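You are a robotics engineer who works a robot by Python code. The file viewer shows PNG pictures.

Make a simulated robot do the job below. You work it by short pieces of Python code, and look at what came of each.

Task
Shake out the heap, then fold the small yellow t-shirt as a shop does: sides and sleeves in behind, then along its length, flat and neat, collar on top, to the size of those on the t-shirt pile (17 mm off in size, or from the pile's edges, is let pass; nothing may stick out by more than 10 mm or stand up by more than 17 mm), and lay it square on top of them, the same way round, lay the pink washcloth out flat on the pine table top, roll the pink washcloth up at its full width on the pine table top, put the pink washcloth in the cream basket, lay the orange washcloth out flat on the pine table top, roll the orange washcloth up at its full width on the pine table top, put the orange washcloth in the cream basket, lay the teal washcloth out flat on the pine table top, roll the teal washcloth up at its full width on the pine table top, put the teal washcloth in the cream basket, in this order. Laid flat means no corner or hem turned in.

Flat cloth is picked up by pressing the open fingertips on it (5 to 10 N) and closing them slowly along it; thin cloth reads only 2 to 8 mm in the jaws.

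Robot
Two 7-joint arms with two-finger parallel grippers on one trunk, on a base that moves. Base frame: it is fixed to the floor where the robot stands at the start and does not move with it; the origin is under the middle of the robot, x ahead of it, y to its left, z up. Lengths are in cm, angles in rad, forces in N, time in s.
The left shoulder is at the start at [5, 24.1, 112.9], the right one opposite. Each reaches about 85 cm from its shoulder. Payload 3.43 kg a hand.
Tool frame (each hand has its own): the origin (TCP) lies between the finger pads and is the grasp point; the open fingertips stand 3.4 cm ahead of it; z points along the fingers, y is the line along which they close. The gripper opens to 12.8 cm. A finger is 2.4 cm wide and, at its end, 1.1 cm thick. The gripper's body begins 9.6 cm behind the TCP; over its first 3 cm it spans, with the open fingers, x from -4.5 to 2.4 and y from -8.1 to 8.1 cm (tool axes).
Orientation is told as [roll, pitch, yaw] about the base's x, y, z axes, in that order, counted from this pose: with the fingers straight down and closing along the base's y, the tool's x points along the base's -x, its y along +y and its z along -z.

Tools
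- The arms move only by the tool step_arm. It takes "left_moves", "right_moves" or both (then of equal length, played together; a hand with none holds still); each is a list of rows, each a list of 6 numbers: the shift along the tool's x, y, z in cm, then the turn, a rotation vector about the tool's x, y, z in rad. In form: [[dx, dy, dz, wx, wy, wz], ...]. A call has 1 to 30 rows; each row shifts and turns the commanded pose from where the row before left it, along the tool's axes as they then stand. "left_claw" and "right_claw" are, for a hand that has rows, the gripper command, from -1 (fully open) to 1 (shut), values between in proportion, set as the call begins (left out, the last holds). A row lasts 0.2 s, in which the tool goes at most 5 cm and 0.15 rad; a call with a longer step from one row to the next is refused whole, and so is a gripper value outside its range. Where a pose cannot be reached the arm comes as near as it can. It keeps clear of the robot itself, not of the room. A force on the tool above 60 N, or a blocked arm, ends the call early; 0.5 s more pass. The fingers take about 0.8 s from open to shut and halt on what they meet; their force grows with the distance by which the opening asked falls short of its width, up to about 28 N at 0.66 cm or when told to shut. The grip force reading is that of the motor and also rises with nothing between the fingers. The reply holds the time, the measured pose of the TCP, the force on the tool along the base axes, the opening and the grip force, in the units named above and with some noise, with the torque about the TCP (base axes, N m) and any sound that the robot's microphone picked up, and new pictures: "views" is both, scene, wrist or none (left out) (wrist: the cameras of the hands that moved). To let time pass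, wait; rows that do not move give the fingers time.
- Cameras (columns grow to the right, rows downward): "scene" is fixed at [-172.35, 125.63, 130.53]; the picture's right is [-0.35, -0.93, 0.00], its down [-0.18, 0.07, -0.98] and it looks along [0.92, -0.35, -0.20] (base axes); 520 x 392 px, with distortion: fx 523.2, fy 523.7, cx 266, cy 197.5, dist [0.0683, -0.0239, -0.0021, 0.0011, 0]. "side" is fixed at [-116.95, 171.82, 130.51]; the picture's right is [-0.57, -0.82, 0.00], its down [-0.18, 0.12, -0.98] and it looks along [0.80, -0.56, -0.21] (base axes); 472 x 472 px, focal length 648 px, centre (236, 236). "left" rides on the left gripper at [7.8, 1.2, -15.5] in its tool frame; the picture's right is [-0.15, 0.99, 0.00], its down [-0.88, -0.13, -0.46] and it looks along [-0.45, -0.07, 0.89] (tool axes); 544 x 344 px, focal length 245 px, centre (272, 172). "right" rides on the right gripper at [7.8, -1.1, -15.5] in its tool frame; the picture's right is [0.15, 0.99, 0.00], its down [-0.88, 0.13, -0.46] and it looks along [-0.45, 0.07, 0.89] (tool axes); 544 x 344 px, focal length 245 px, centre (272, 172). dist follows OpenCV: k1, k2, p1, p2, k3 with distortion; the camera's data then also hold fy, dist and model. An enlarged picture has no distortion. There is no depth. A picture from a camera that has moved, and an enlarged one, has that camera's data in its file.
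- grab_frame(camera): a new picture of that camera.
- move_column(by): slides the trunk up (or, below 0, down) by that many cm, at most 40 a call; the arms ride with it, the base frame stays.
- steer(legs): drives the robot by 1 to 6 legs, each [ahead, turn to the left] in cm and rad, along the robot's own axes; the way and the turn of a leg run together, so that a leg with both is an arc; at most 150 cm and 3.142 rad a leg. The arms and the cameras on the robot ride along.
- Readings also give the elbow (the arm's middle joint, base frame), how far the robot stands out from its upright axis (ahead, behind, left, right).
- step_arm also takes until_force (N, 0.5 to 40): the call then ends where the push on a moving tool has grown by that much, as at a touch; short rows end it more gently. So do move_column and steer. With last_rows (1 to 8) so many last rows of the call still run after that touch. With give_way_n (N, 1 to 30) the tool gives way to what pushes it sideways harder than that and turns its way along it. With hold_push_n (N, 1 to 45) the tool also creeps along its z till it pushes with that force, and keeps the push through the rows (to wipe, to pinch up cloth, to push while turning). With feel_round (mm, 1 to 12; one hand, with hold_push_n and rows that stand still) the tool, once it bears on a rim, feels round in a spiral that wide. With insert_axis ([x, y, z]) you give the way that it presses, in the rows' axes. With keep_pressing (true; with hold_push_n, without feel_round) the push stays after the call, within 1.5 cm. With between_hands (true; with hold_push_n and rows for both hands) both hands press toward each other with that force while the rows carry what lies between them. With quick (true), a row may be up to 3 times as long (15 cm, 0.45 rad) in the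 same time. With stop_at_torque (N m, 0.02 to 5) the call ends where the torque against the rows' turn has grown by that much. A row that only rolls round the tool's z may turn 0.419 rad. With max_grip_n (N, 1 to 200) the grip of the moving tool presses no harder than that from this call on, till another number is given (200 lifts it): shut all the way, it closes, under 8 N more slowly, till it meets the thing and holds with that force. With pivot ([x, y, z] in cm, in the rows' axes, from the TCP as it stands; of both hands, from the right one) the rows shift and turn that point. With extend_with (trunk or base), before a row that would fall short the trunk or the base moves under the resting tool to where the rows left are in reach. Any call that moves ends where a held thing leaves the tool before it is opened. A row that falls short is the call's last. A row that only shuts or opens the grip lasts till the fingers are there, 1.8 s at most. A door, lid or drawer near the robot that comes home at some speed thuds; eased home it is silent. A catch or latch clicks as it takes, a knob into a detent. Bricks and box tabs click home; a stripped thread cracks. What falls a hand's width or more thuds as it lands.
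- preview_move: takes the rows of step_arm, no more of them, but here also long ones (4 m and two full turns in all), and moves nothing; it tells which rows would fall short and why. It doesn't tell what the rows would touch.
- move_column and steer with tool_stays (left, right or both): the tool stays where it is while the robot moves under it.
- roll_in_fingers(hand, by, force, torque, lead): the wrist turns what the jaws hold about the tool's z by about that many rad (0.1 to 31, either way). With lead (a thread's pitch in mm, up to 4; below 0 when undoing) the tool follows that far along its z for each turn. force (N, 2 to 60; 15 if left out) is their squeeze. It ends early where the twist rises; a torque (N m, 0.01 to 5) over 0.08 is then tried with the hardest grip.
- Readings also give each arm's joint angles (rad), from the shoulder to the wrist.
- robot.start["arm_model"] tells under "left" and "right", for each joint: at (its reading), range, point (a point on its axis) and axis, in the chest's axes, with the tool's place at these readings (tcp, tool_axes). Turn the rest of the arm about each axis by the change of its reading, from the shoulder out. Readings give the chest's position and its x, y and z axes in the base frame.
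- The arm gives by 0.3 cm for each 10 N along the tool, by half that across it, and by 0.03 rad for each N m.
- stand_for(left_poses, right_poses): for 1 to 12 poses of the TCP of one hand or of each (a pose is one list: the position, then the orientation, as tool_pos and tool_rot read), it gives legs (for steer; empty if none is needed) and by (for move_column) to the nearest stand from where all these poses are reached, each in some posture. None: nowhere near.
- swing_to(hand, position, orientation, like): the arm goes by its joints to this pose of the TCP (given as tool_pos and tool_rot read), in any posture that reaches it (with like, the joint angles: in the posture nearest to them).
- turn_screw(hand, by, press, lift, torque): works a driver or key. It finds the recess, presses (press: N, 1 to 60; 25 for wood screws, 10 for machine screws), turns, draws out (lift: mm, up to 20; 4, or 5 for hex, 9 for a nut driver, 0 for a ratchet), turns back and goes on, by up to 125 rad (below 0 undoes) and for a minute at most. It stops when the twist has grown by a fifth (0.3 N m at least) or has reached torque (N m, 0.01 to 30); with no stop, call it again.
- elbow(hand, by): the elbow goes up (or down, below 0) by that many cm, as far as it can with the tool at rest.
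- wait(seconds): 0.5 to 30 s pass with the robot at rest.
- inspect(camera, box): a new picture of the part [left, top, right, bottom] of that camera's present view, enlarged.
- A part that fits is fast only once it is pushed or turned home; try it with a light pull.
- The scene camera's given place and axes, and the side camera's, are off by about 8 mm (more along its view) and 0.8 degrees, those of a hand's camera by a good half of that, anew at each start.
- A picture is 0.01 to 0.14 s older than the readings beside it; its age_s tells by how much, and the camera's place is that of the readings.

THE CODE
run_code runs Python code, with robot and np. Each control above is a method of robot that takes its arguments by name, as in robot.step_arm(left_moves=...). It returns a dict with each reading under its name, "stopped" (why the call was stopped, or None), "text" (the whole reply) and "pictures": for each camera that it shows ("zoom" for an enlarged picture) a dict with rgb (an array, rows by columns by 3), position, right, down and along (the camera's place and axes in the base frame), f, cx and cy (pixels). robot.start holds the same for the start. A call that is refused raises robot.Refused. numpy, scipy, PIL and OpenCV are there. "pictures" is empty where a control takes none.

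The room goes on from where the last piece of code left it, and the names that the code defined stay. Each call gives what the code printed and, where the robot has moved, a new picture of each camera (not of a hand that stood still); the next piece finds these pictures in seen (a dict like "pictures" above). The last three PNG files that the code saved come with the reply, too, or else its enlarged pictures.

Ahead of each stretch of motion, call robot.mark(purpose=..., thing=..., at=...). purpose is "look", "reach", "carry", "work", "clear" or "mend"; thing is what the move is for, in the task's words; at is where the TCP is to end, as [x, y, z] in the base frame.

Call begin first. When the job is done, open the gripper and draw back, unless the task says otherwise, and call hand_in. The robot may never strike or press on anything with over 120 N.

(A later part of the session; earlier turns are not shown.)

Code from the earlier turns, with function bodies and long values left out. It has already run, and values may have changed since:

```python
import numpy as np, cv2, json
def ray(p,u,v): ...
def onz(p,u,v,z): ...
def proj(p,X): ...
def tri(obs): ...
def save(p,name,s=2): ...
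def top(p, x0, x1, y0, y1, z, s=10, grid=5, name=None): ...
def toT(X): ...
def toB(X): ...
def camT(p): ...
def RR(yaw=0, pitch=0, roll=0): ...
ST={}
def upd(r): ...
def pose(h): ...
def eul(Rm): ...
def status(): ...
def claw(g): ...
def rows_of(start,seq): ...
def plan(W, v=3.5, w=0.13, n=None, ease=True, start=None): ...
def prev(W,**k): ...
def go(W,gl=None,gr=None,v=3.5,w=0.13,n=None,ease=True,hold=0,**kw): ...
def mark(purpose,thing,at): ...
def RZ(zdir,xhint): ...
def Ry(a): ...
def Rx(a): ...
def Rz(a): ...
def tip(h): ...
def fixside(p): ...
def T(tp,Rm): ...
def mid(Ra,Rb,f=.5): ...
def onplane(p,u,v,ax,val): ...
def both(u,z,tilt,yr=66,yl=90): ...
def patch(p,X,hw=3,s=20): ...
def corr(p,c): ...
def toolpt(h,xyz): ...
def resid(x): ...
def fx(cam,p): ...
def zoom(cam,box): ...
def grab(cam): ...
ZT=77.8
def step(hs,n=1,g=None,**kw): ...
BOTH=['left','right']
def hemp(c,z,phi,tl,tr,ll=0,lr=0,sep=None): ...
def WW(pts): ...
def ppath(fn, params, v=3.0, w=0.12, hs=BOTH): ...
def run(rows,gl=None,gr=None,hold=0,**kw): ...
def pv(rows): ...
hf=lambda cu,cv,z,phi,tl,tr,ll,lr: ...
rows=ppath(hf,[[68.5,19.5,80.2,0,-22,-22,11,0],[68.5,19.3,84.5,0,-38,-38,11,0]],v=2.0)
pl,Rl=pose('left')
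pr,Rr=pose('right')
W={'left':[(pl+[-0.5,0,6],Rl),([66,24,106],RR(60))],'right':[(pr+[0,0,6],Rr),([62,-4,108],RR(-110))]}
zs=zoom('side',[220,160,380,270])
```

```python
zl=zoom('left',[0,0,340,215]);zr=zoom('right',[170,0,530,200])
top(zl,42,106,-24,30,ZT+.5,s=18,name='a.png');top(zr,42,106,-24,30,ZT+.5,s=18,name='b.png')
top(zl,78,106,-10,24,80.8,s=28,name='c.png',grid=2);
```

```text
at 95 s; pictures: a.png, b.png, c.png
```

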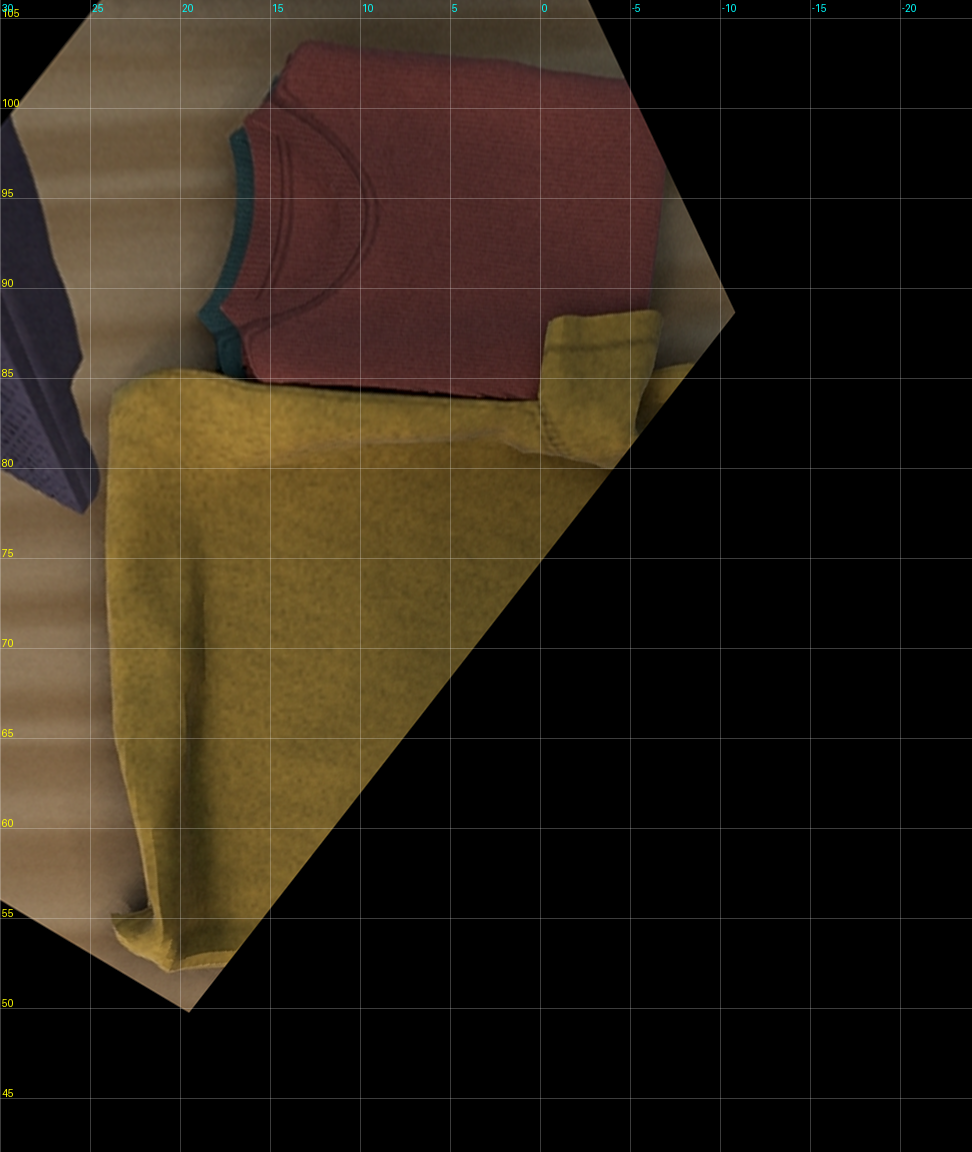

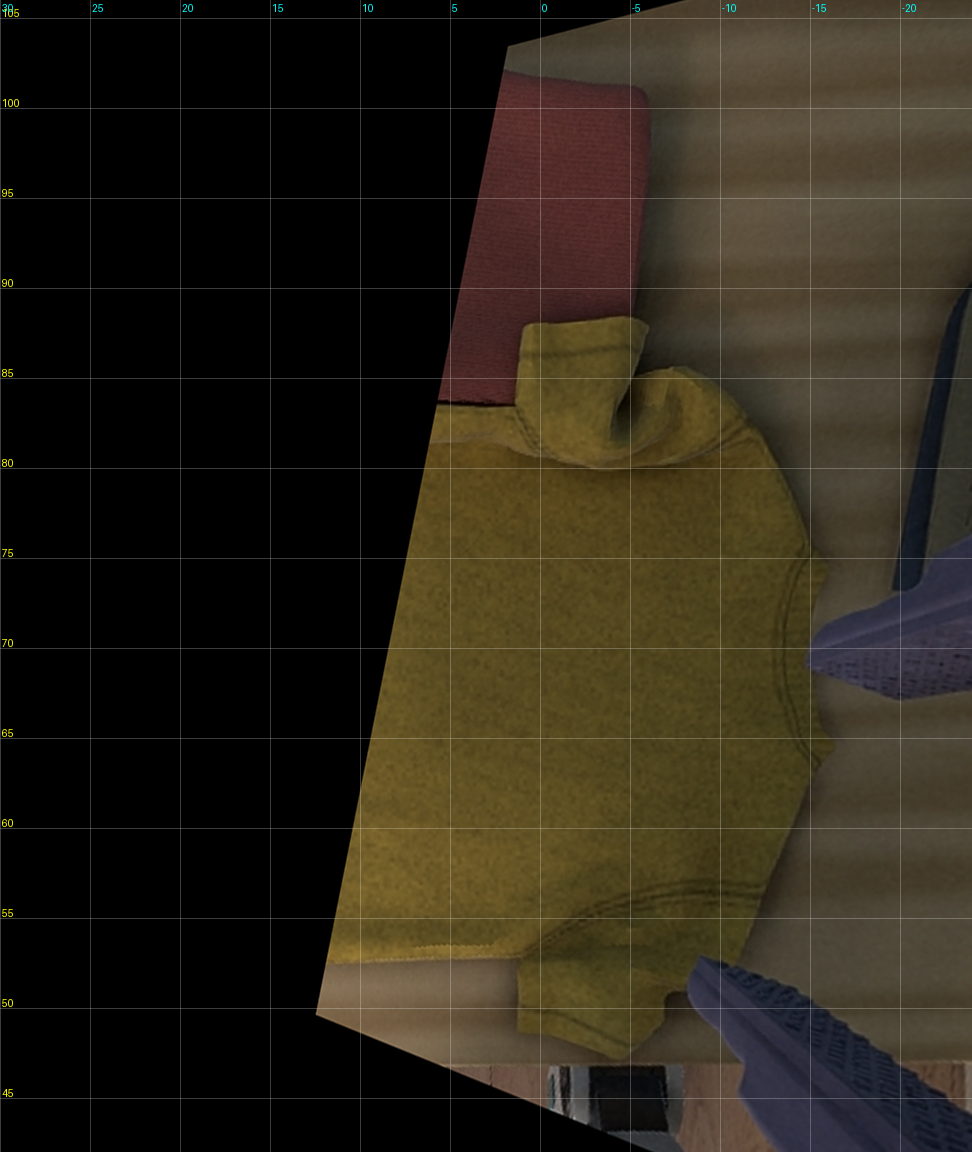

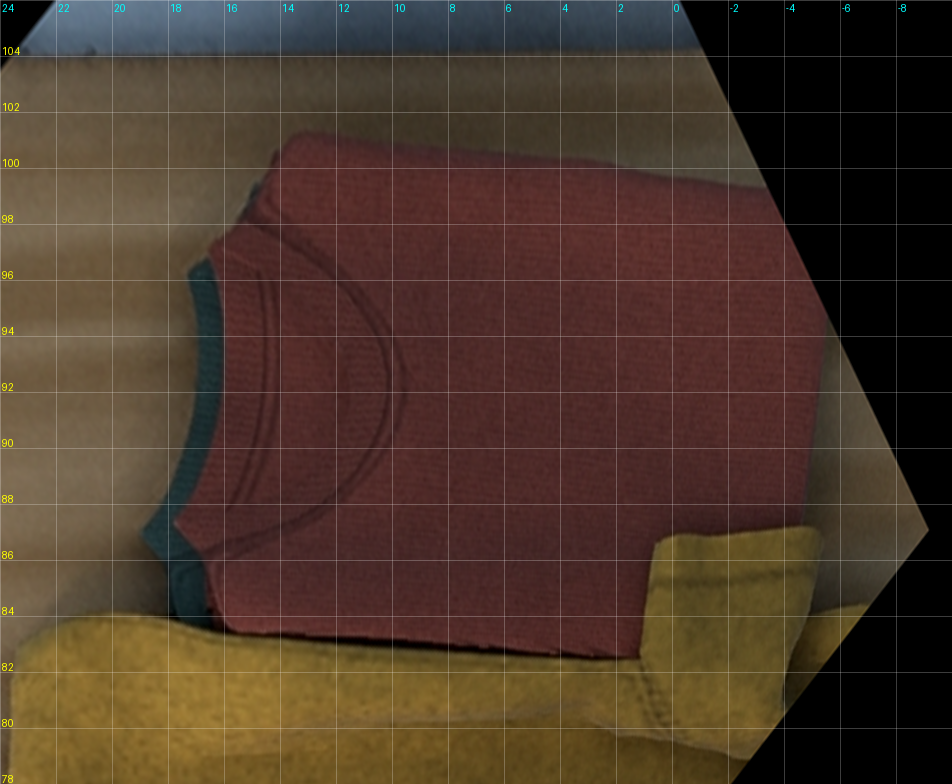

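```python
W={'left':[T([53.3,21.5,86],RR(90))],'right':[T([49.8,-1.5,86],RR(-90))]}
rows=plan(W)
if pv(rows):
    mark('reach','yellow t-shirt',[53.3,21.5,81.6]);run(rows,gl=4.5,gr=4.0);status()
    zl=zoom('left',[170,30,370,190]);zr=zoom('right',[170,30,370,190])
    top(zl,46,66,10,30,ZT+1,s=35,name='a.png',grid=2);top(zr,44,64,-14,6,ZT+1,s=35,name='b.png',grid=2)
    zs=zoom('side',[275,220,375,260]);save(zs['rgb'][120:360],'c.png',3)
```

```text
8 rows: every row is in reach
left p [53.38 21.55 89.35] ypr [89.7  0.1 -0.2] gap 4.49 gf 0.0 F [-0.7 -0.3 -0.3] q [1.925, 0.902, -1.962, 2.286, -1.478, 1.346, -0.244] elb [ 44.  50. 119.]
right p [49.71 -1.54 89.43] ypr [-90.   -0.2   0.1] gap 3.99 gf 0.0 F [-2.6 -0.6  1.2] q [1.915, 0.321, -1.871, 2.166, -1.396, 1.243, 0.195] elb [ 53. -30. 122.]
t 97.1 stopped None chest [ 19.76   2.29 112.92]
at 97 s; pictures: scene, right, left, side, a.png, b.png, c.png
```

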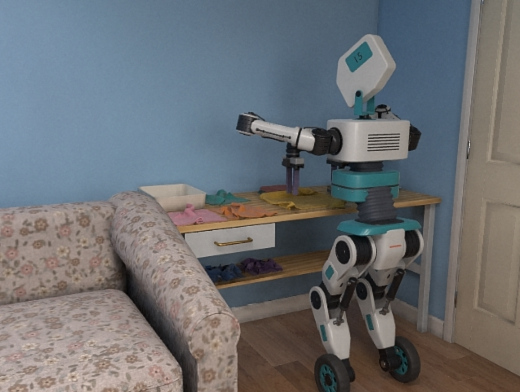

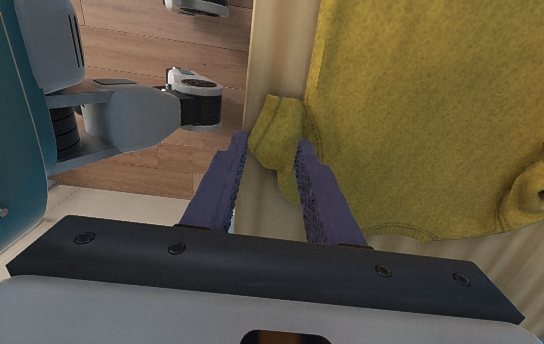

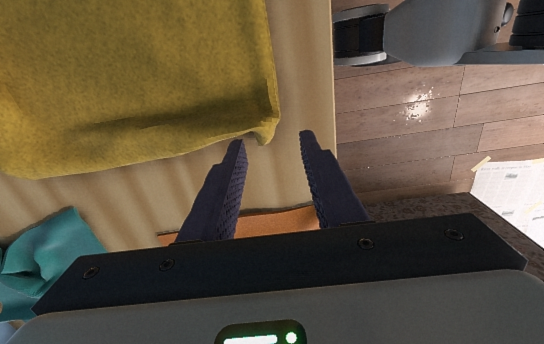

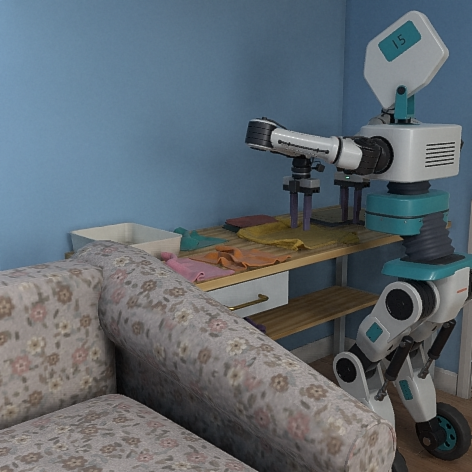

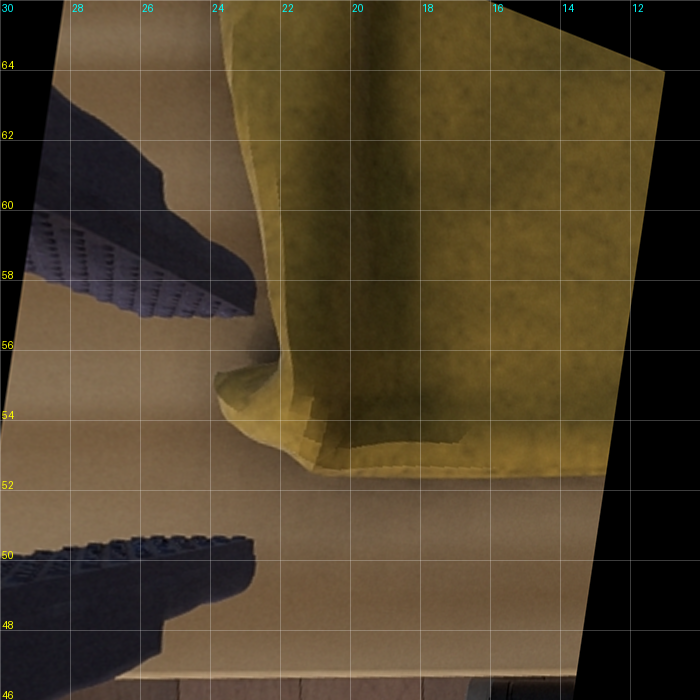

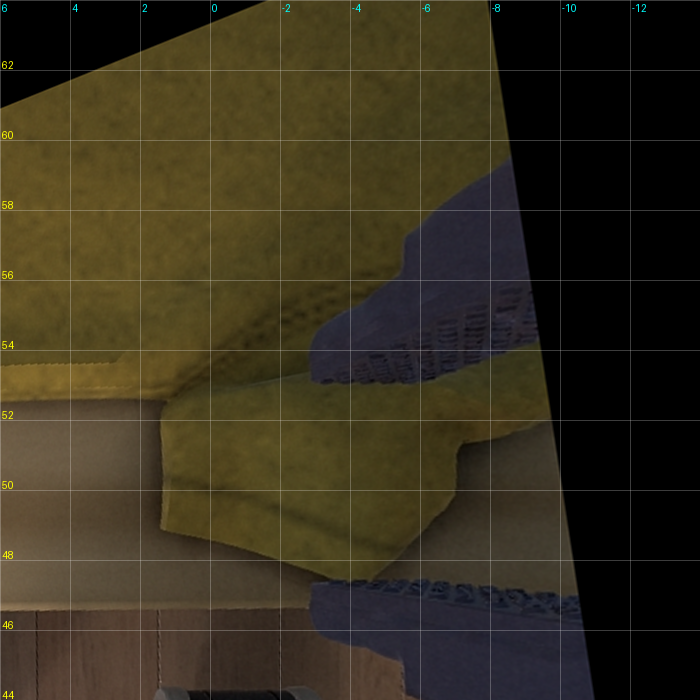

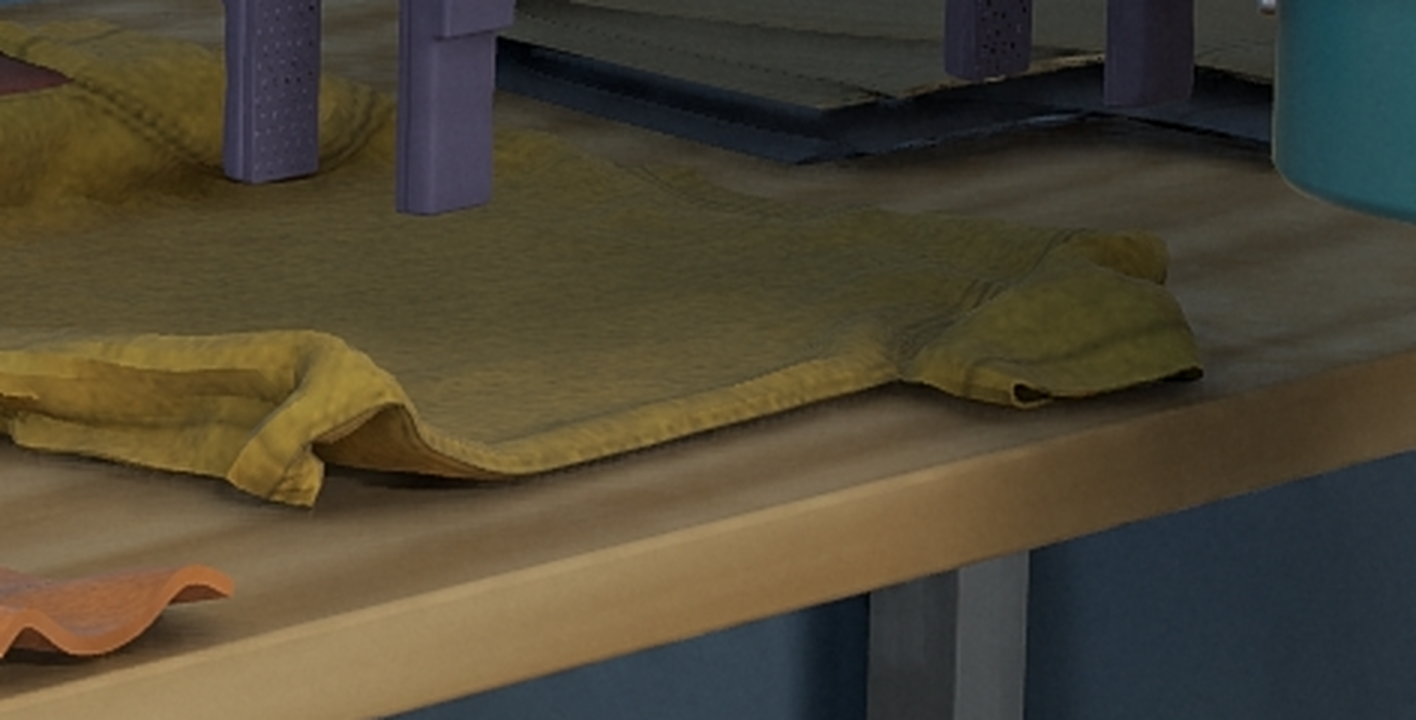

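```python
def pinch(W,push=8,zc=None,n=4,v=2.2,**g):
    hs=list(W);go(W,v=v,**g)
    for i in range(4):
        step(hs,n if i==0 else 2,hold_push_n=push)
        if all(ST[h+'_ft_force'][2]>push-3.2 for h in hs): break
    print('pressed',{h:(tip(h).round(2),ST[h+'_ft_force'][2]) for h in hs})
    step(hs,4,g=0,hold_push_n=push,max_grip_n=25)
    print('closed',{h:(tip(h).round(2),ST[h+'_ft_force'][2],ST[h+'_finger_gap']) for h in hs})
def close_look(name='a.png',hs=BOTH,box=[172,60,372,200]):
    save(np.hstack([zoom(h,box)['rgb'] for h in hs]),name,1 if len(hs)>1 else 2)
mark('work','yellow t-shirt',[52.7,19.6,81.6])
pinch({'left':[T([52.7,19.6,78.75],Ry(-5)@RR(90))],'right':[T([48.9,-1.6,78.9],Ry(-5)@RR(-90))]})
close_look()
zs=zoom('side',[275,220,375,260]);save(zs['rgb'][120:360],'c.png',3)
```

```text
["left joints allow a turn about the tool's z of: [2.967, -2.967]", "right joints allow a turn about the tool's z of: [2.618, -3.316]"]
pressed {'left': (array([52.7 , 19.58, 78.28]), 6.8), 'right': (array([48.96, -1.58, 78.17]), 7.5)}
closed {'left': (array([52.88, 19.53, 78.38]), 8.8, 0.38), 'right': (array([49.01, -1.55, 78.17]), 7.6, 0.36)}
at 103 s; pictures: scene, right, left, side, a.png, c.png
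```

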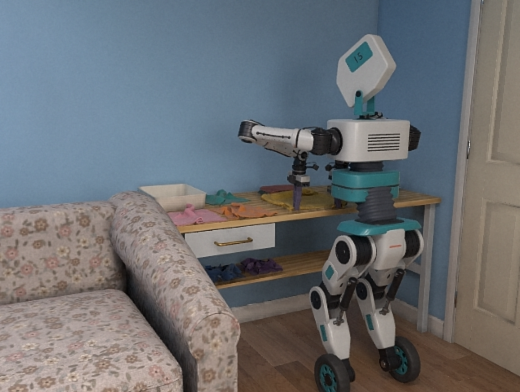

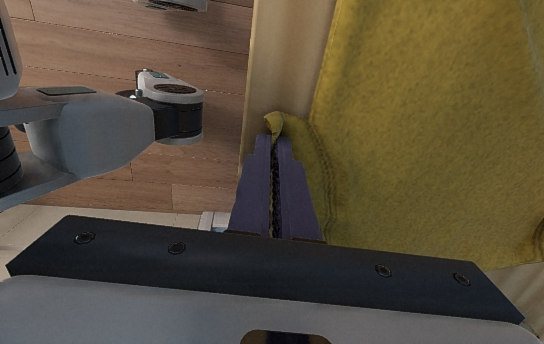

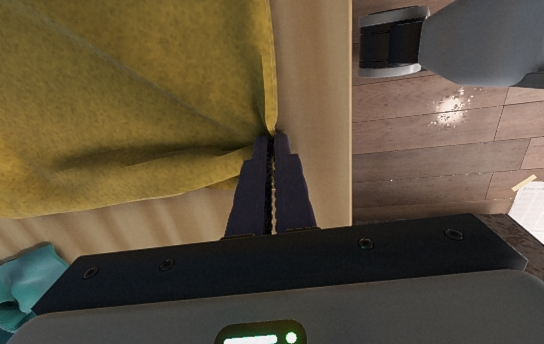

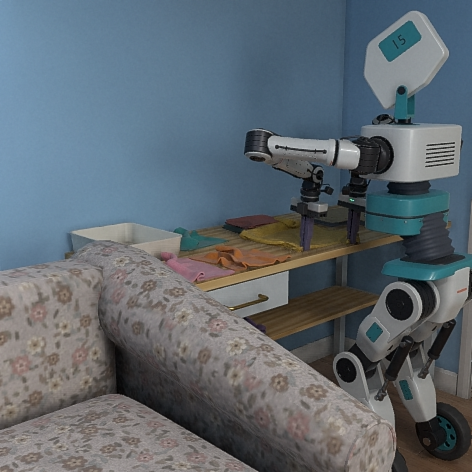

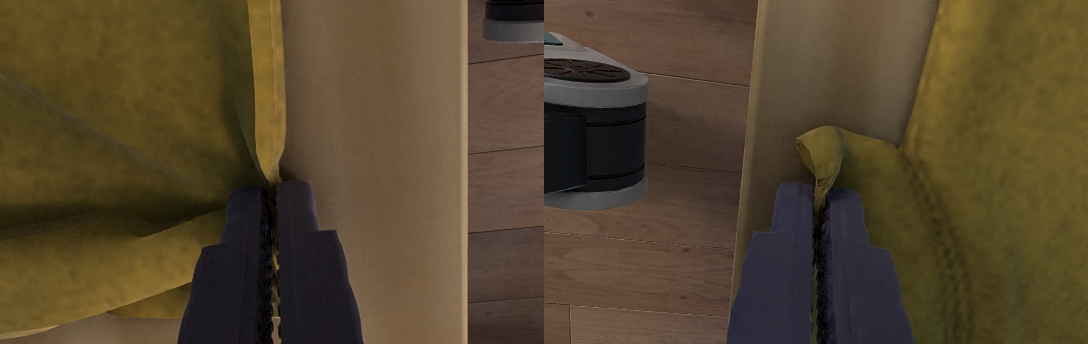

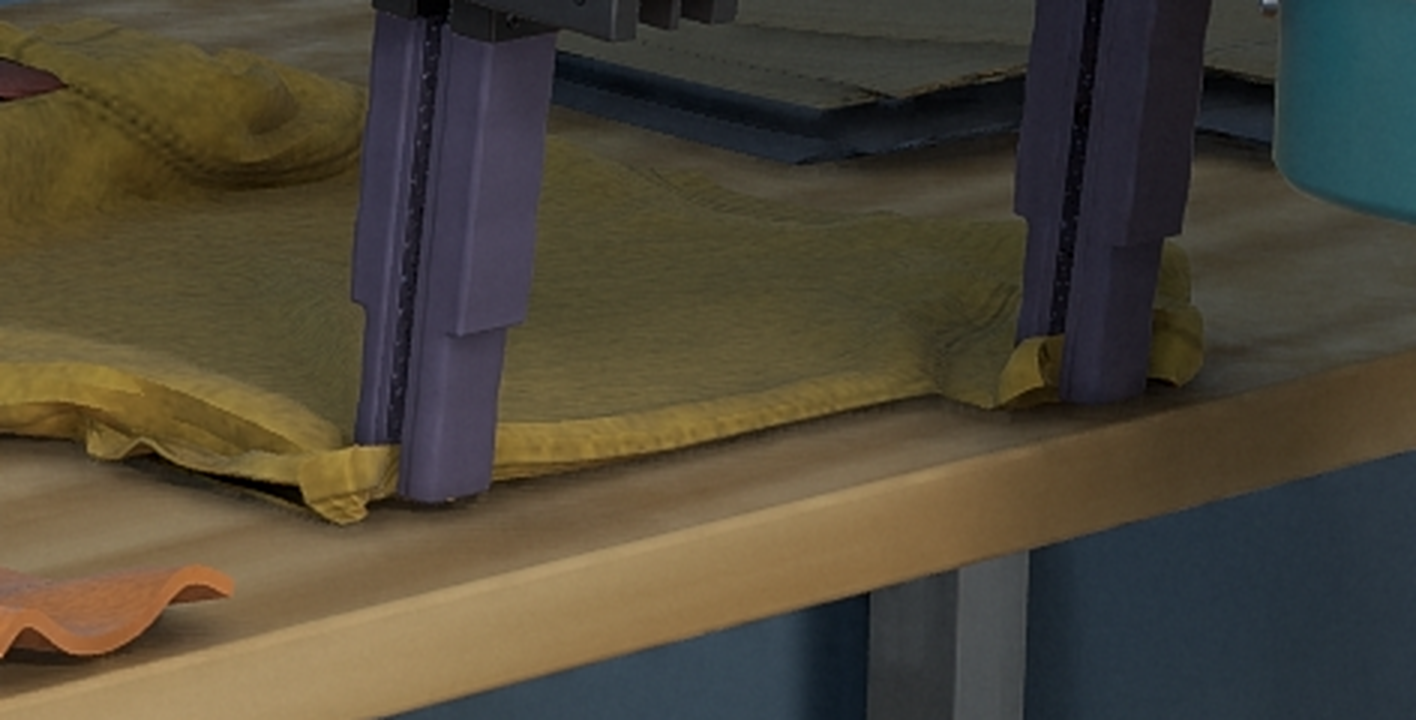

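```python
gl_,gr_=grab('left'),grab('right')
top(gl_,44,90,-20,30,ZT+.5,s=18,name='a.png');top(gr_,44,90,-20,30,ZT+.5,s=18,name='b.png')
zs=zoom('side',[220,160,380,270]);save(zs,'c.png',2)
```

```text
at 103 s; pictures: a.png, b.png, c.png
```

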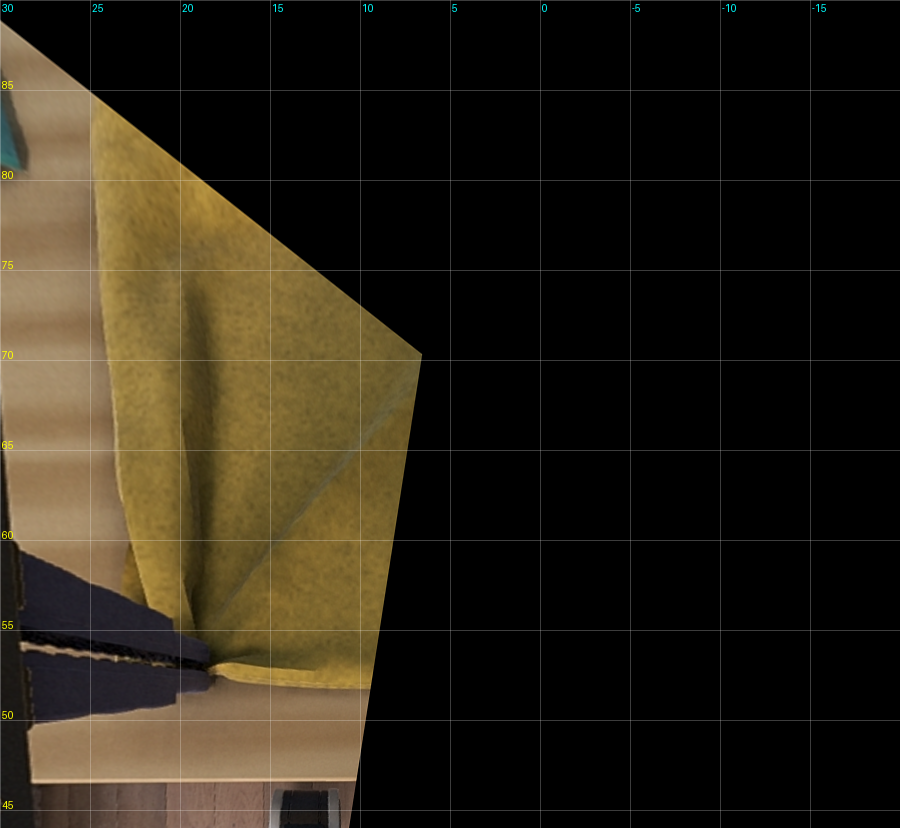

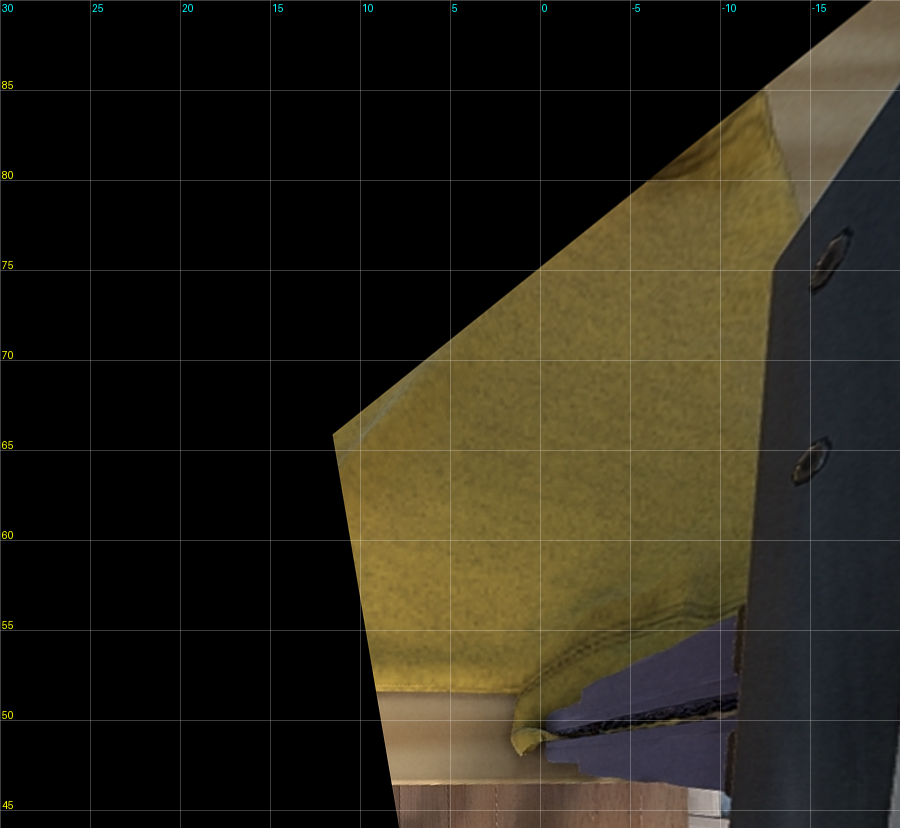

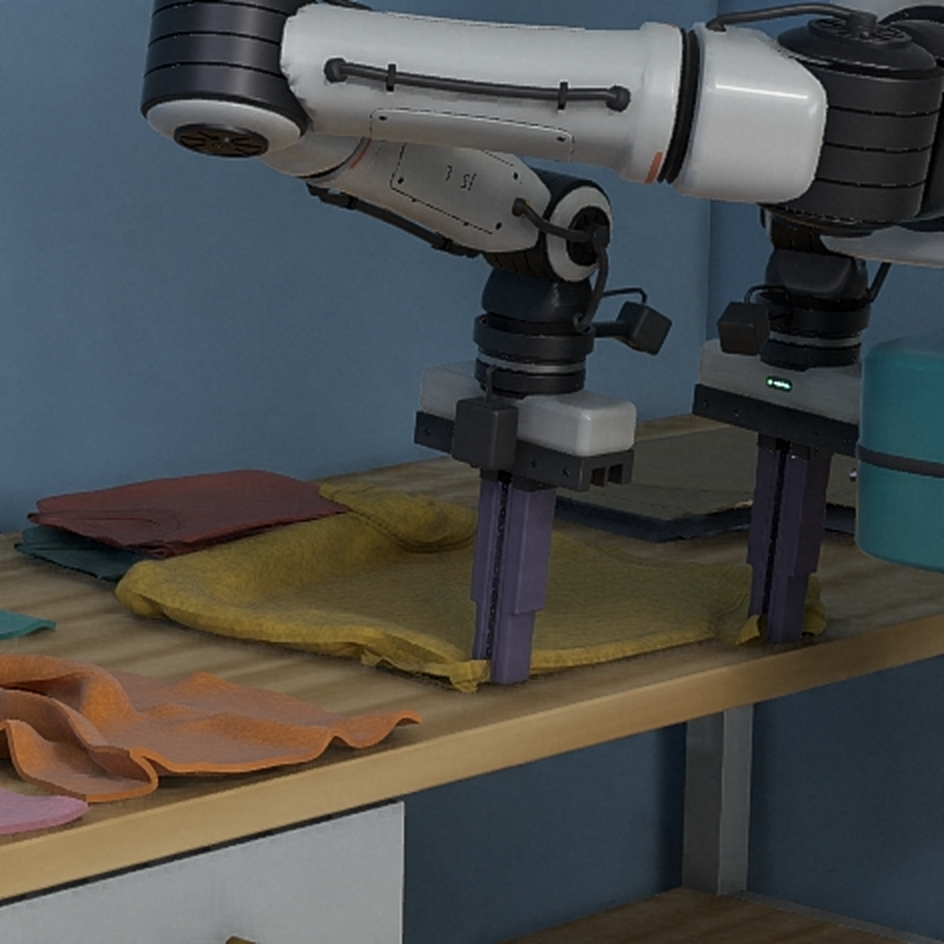

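```python
def two(lu,lv,lz,lt,ru,rv,rz,rt,ly=90,ry=-90):
    return (T([lu,lv,lz],Rz(ly-90)@Ry(lt)@RR(90)),T([ru,rv,rz],Rz(ry+90)@Ry(rt)@RR(-90)))
a,b=tip('left'),tip('right')
P=[[*a,-5,*b,-5],[53.6,20.0,80.8,3,50.6,-1.3,82.6,0],[57.2,20.7,82.6,22,58,-0.7,86.5,10],[60.4,21.1,81.5,40,65.5,-0.2,83.8,20],[61.6,21.2,80.2,46,68.3,0,80.4,24]]
rows=ppath(two,P,v=1.8,w=0.08)
if pv(rows):
    mark('work','yellow t-shirt',[64,21.2,82.6]);run(rows);status()
    gl_,gr_=grab('left'),grab('right')
    top(gl_,44,90,-20,30,ZT+1,s=18,name='a.png');top(gr_,44,90,-20,30,ZT+1,s=18,name='b.png')
    zs=zoom('side',[220,160,380,270]);save(zs,'c.png',2)
```

```text
17 rows: every row is in reach
left p [63.88 21.25 82.15] ypr [90.  -0.  46.4] gap 0.34 gf 28.0 F [-1.5  0.7  3.1] q [1.457, 0.246, -1.976, 0.74, -0.962, 1.932, -1.105] elb [ 55.  32. 109.]
right p [69.66 -0.06 83.12] ypr [-90.2  -0.4 -24.4] gap 0.34 gf 27.8 F [-2.7  0.9  3. ] q [1.511, -0.098, -1.873, 0.597, -1.096, 1.695, -0.897] elb [ 55. -17. 111.]
t 106.9 stopped None chest [ 19.75   2.29 113.03]
at 107 s; pictures: scene, right, left, side, a.png, b.png, c.png
```

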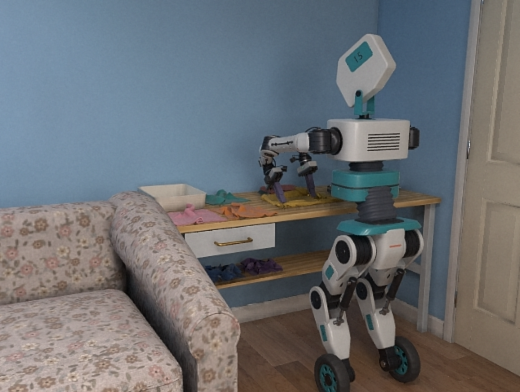

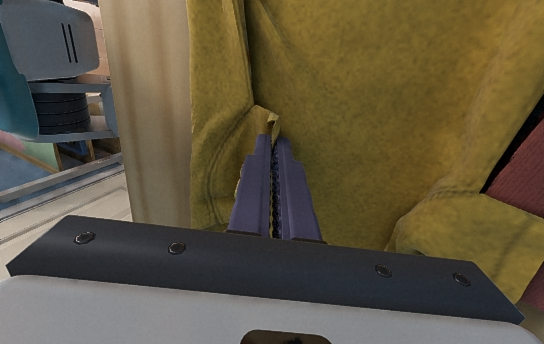

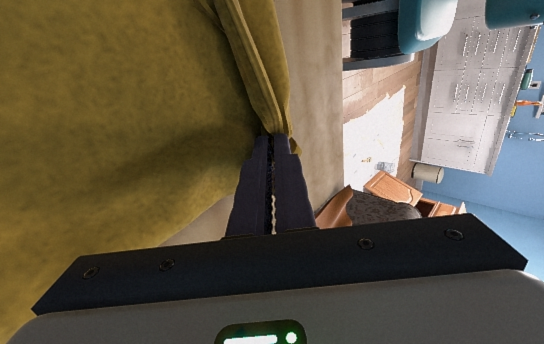

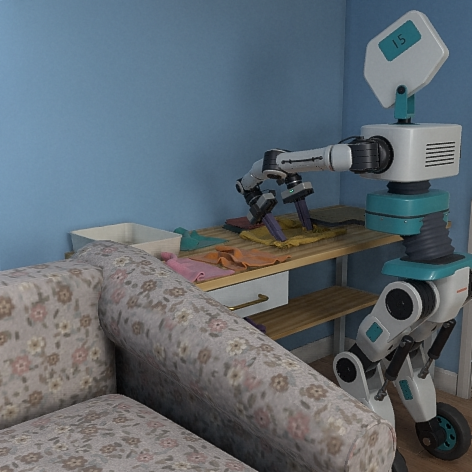

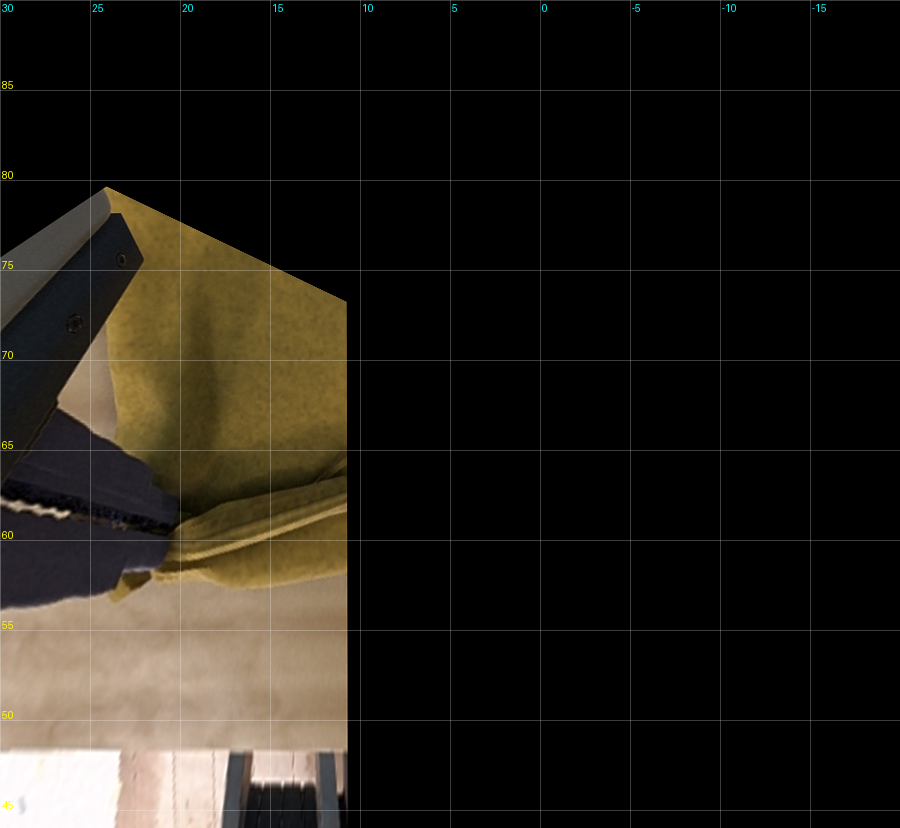

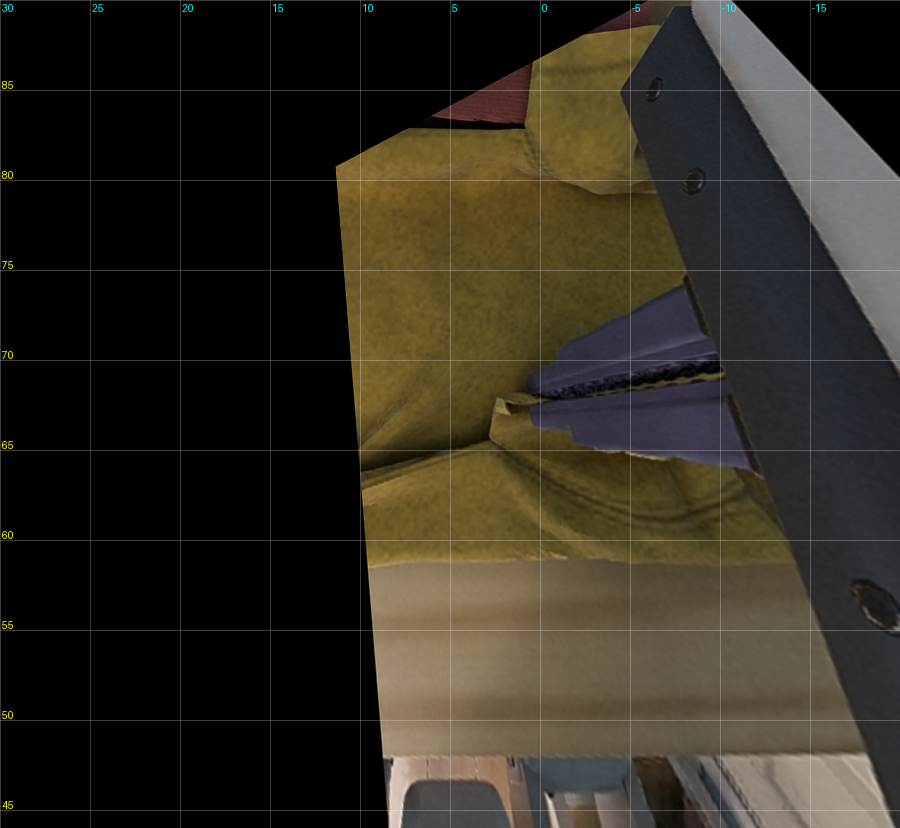

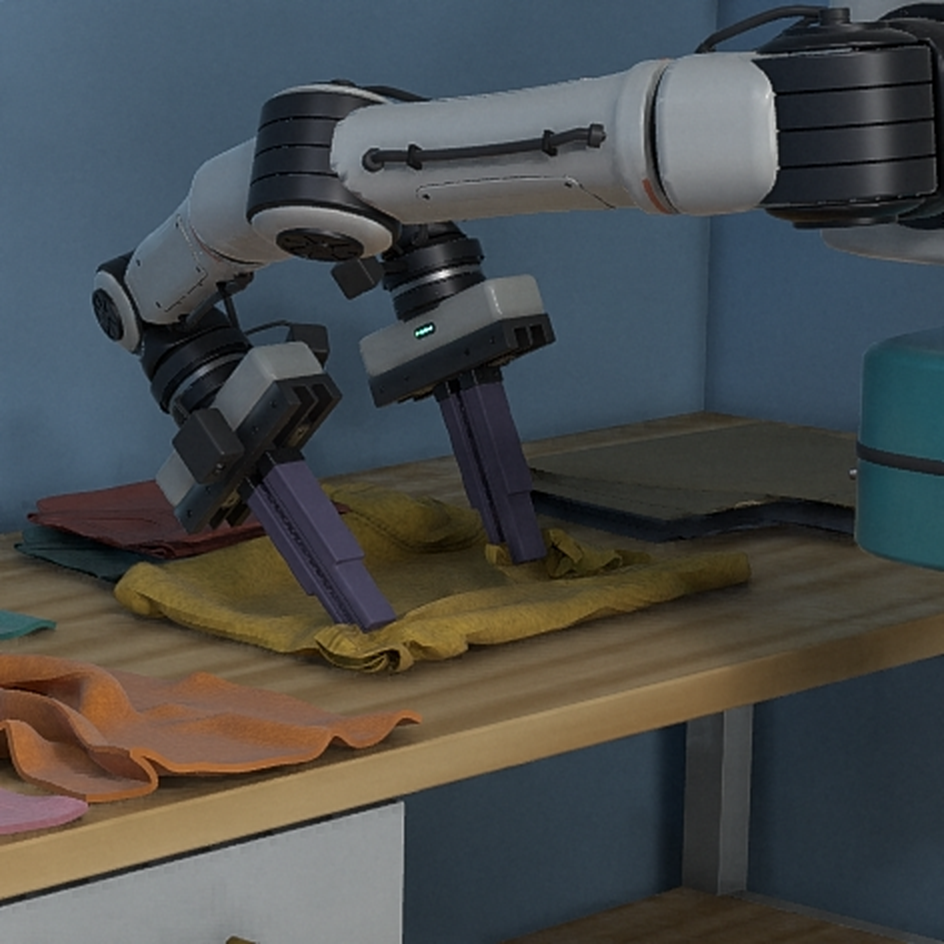

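```python
zs=zoom('side',[255,230,315,270]);save(zs,'a.png',2)
zr=zoom('right',[170,80,330,240]);save(zr,'b.png',2)
zl=zoom('left',[200,60,340,200]);save(zl,'c.png',2)
```

```text
at 107 s; pictures: a.png, b.png, c.png
```

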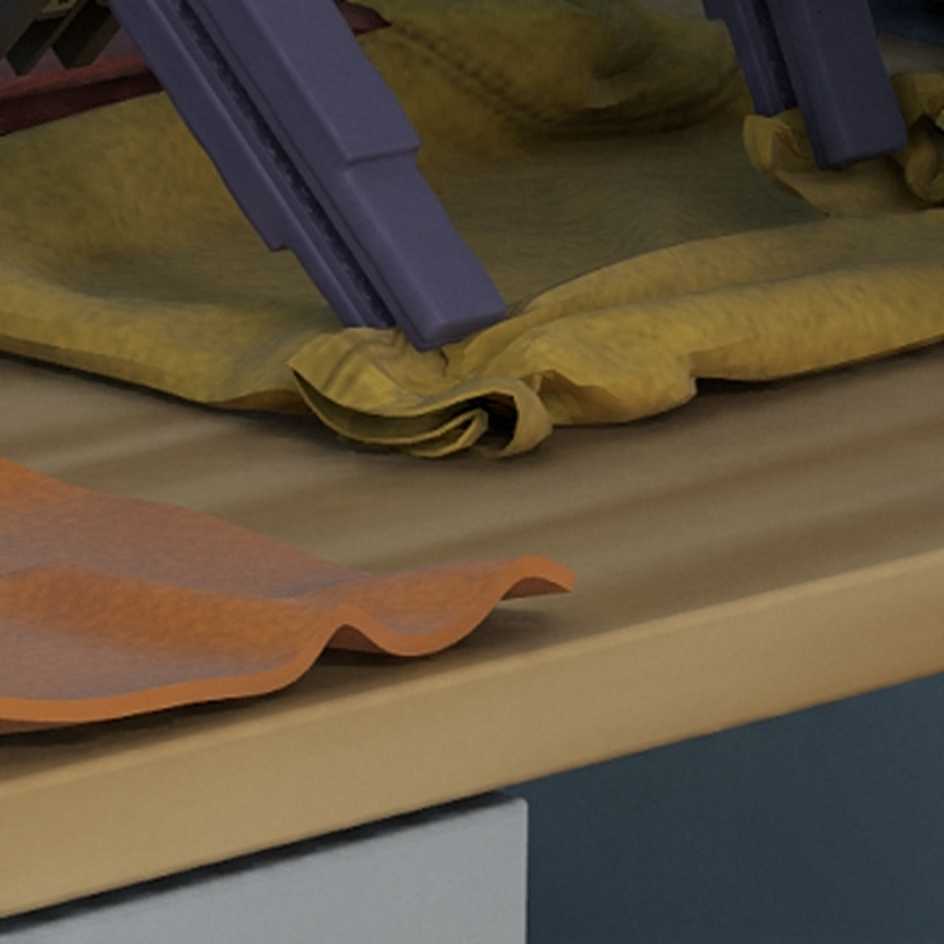

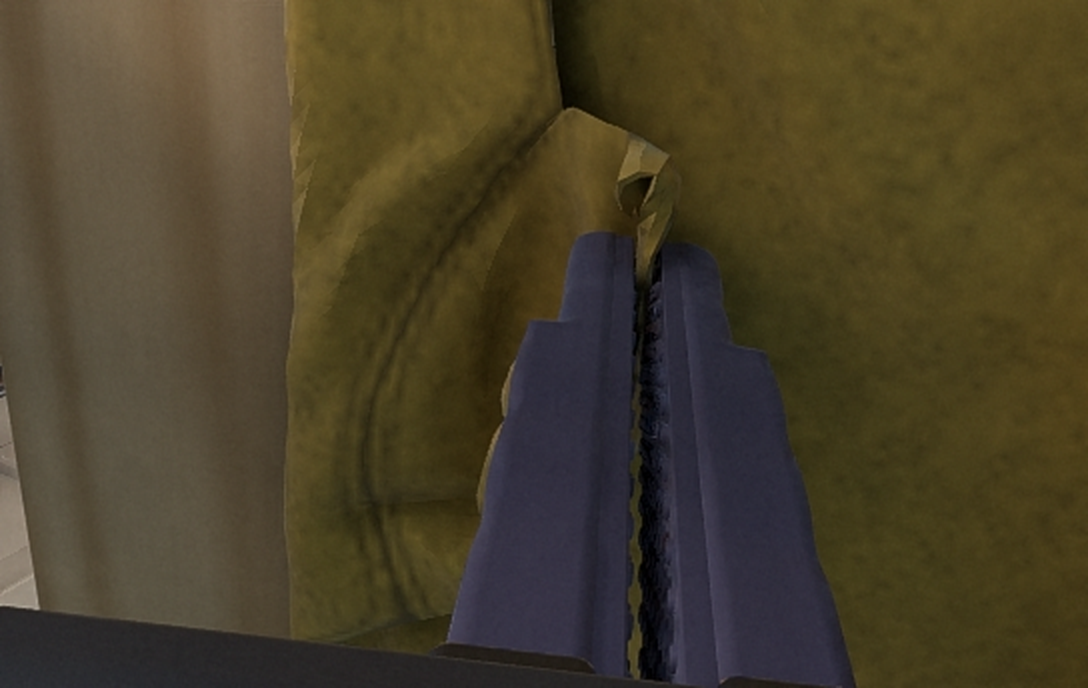

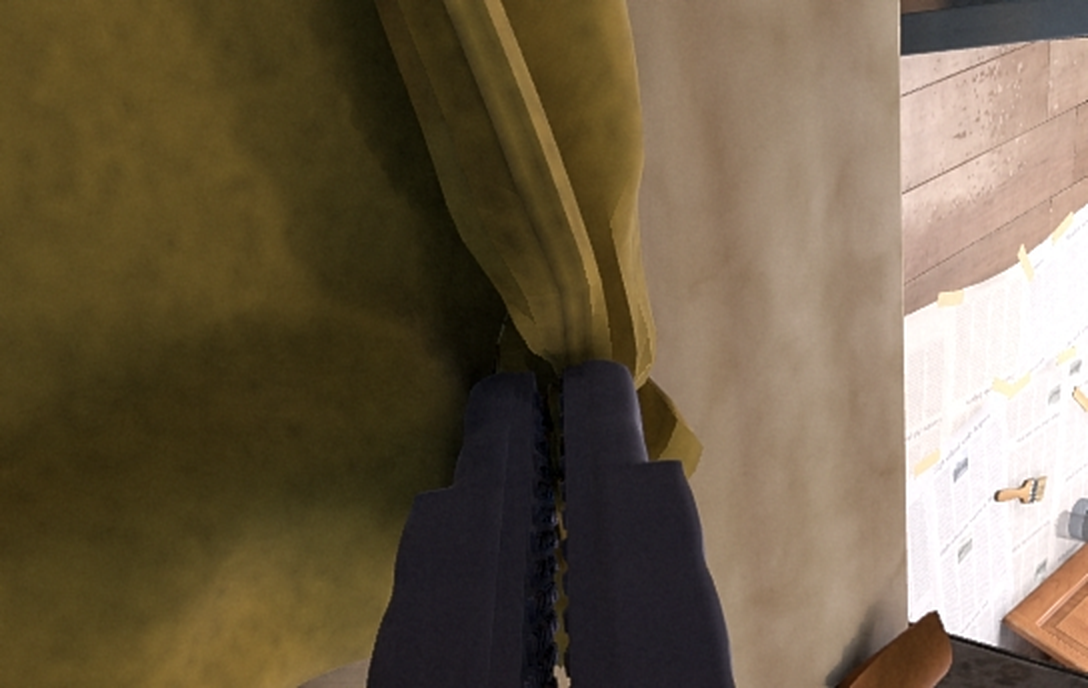

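```python
mark('clear','yellow t-shirt',[64,22,104])
step(BOTH,1,g={'left':2.0,'right':2.4})
pl,Rl=pose('left');pr,Rr=pose('right')
W={'left':[(pl+[3.5,0.3,3.2],Rl),([66,22,94],Ry(15)@RR(90)),([66,19,103],RR(90))],'right':[(pr+[1.6,0,4.2],Rr),([70,-3,94],Ry(5)@RR(-90)),([69,-6,103],RR(-90))]}
rows=plan(W,v=3,w=.11)
if pv(rows):
    run(rows);status()
    gl_,gr_=zoom('left',[110,0,420,196]),zoom('right',[130,0,440,196])
    top(gl_,50,90,-20,32,ZT+1,s=22,name='a.png');top(gr_,50,90,-20,32,ZT+1,s=22,name='b.png')
    zs=zoom('side',[235,195,365,270]);save(zs,'c.png',2)
```

```text
12 rows: every row is in reach
left p [ 66.06  19.07 102.77] ypr [89.8 -0.1 -0.3] gap 2.04 gf 0.0 F [-0.5  1.  -0.1] q [2.244, 0.572, -2.063, 1.669, -1.031, 1.447, -0.653] elb [ 46.  42. 129.]
right p [ 69.    -6.   102.96] ypr [-90.    0.    0.1] gap 2.44 gf 0.1 F [-0.9  0.9  1.6] q [2.019, 0.353, -1.792, 1.421, -1.148, 1.58, -0.55] elb [ 52. -31. 125.]
t 111.1 stopped None chest [ 19.77   2.31 112.91]
at 111 s; pictures: scene, right, left, side, a.png, b.png, c.png
```

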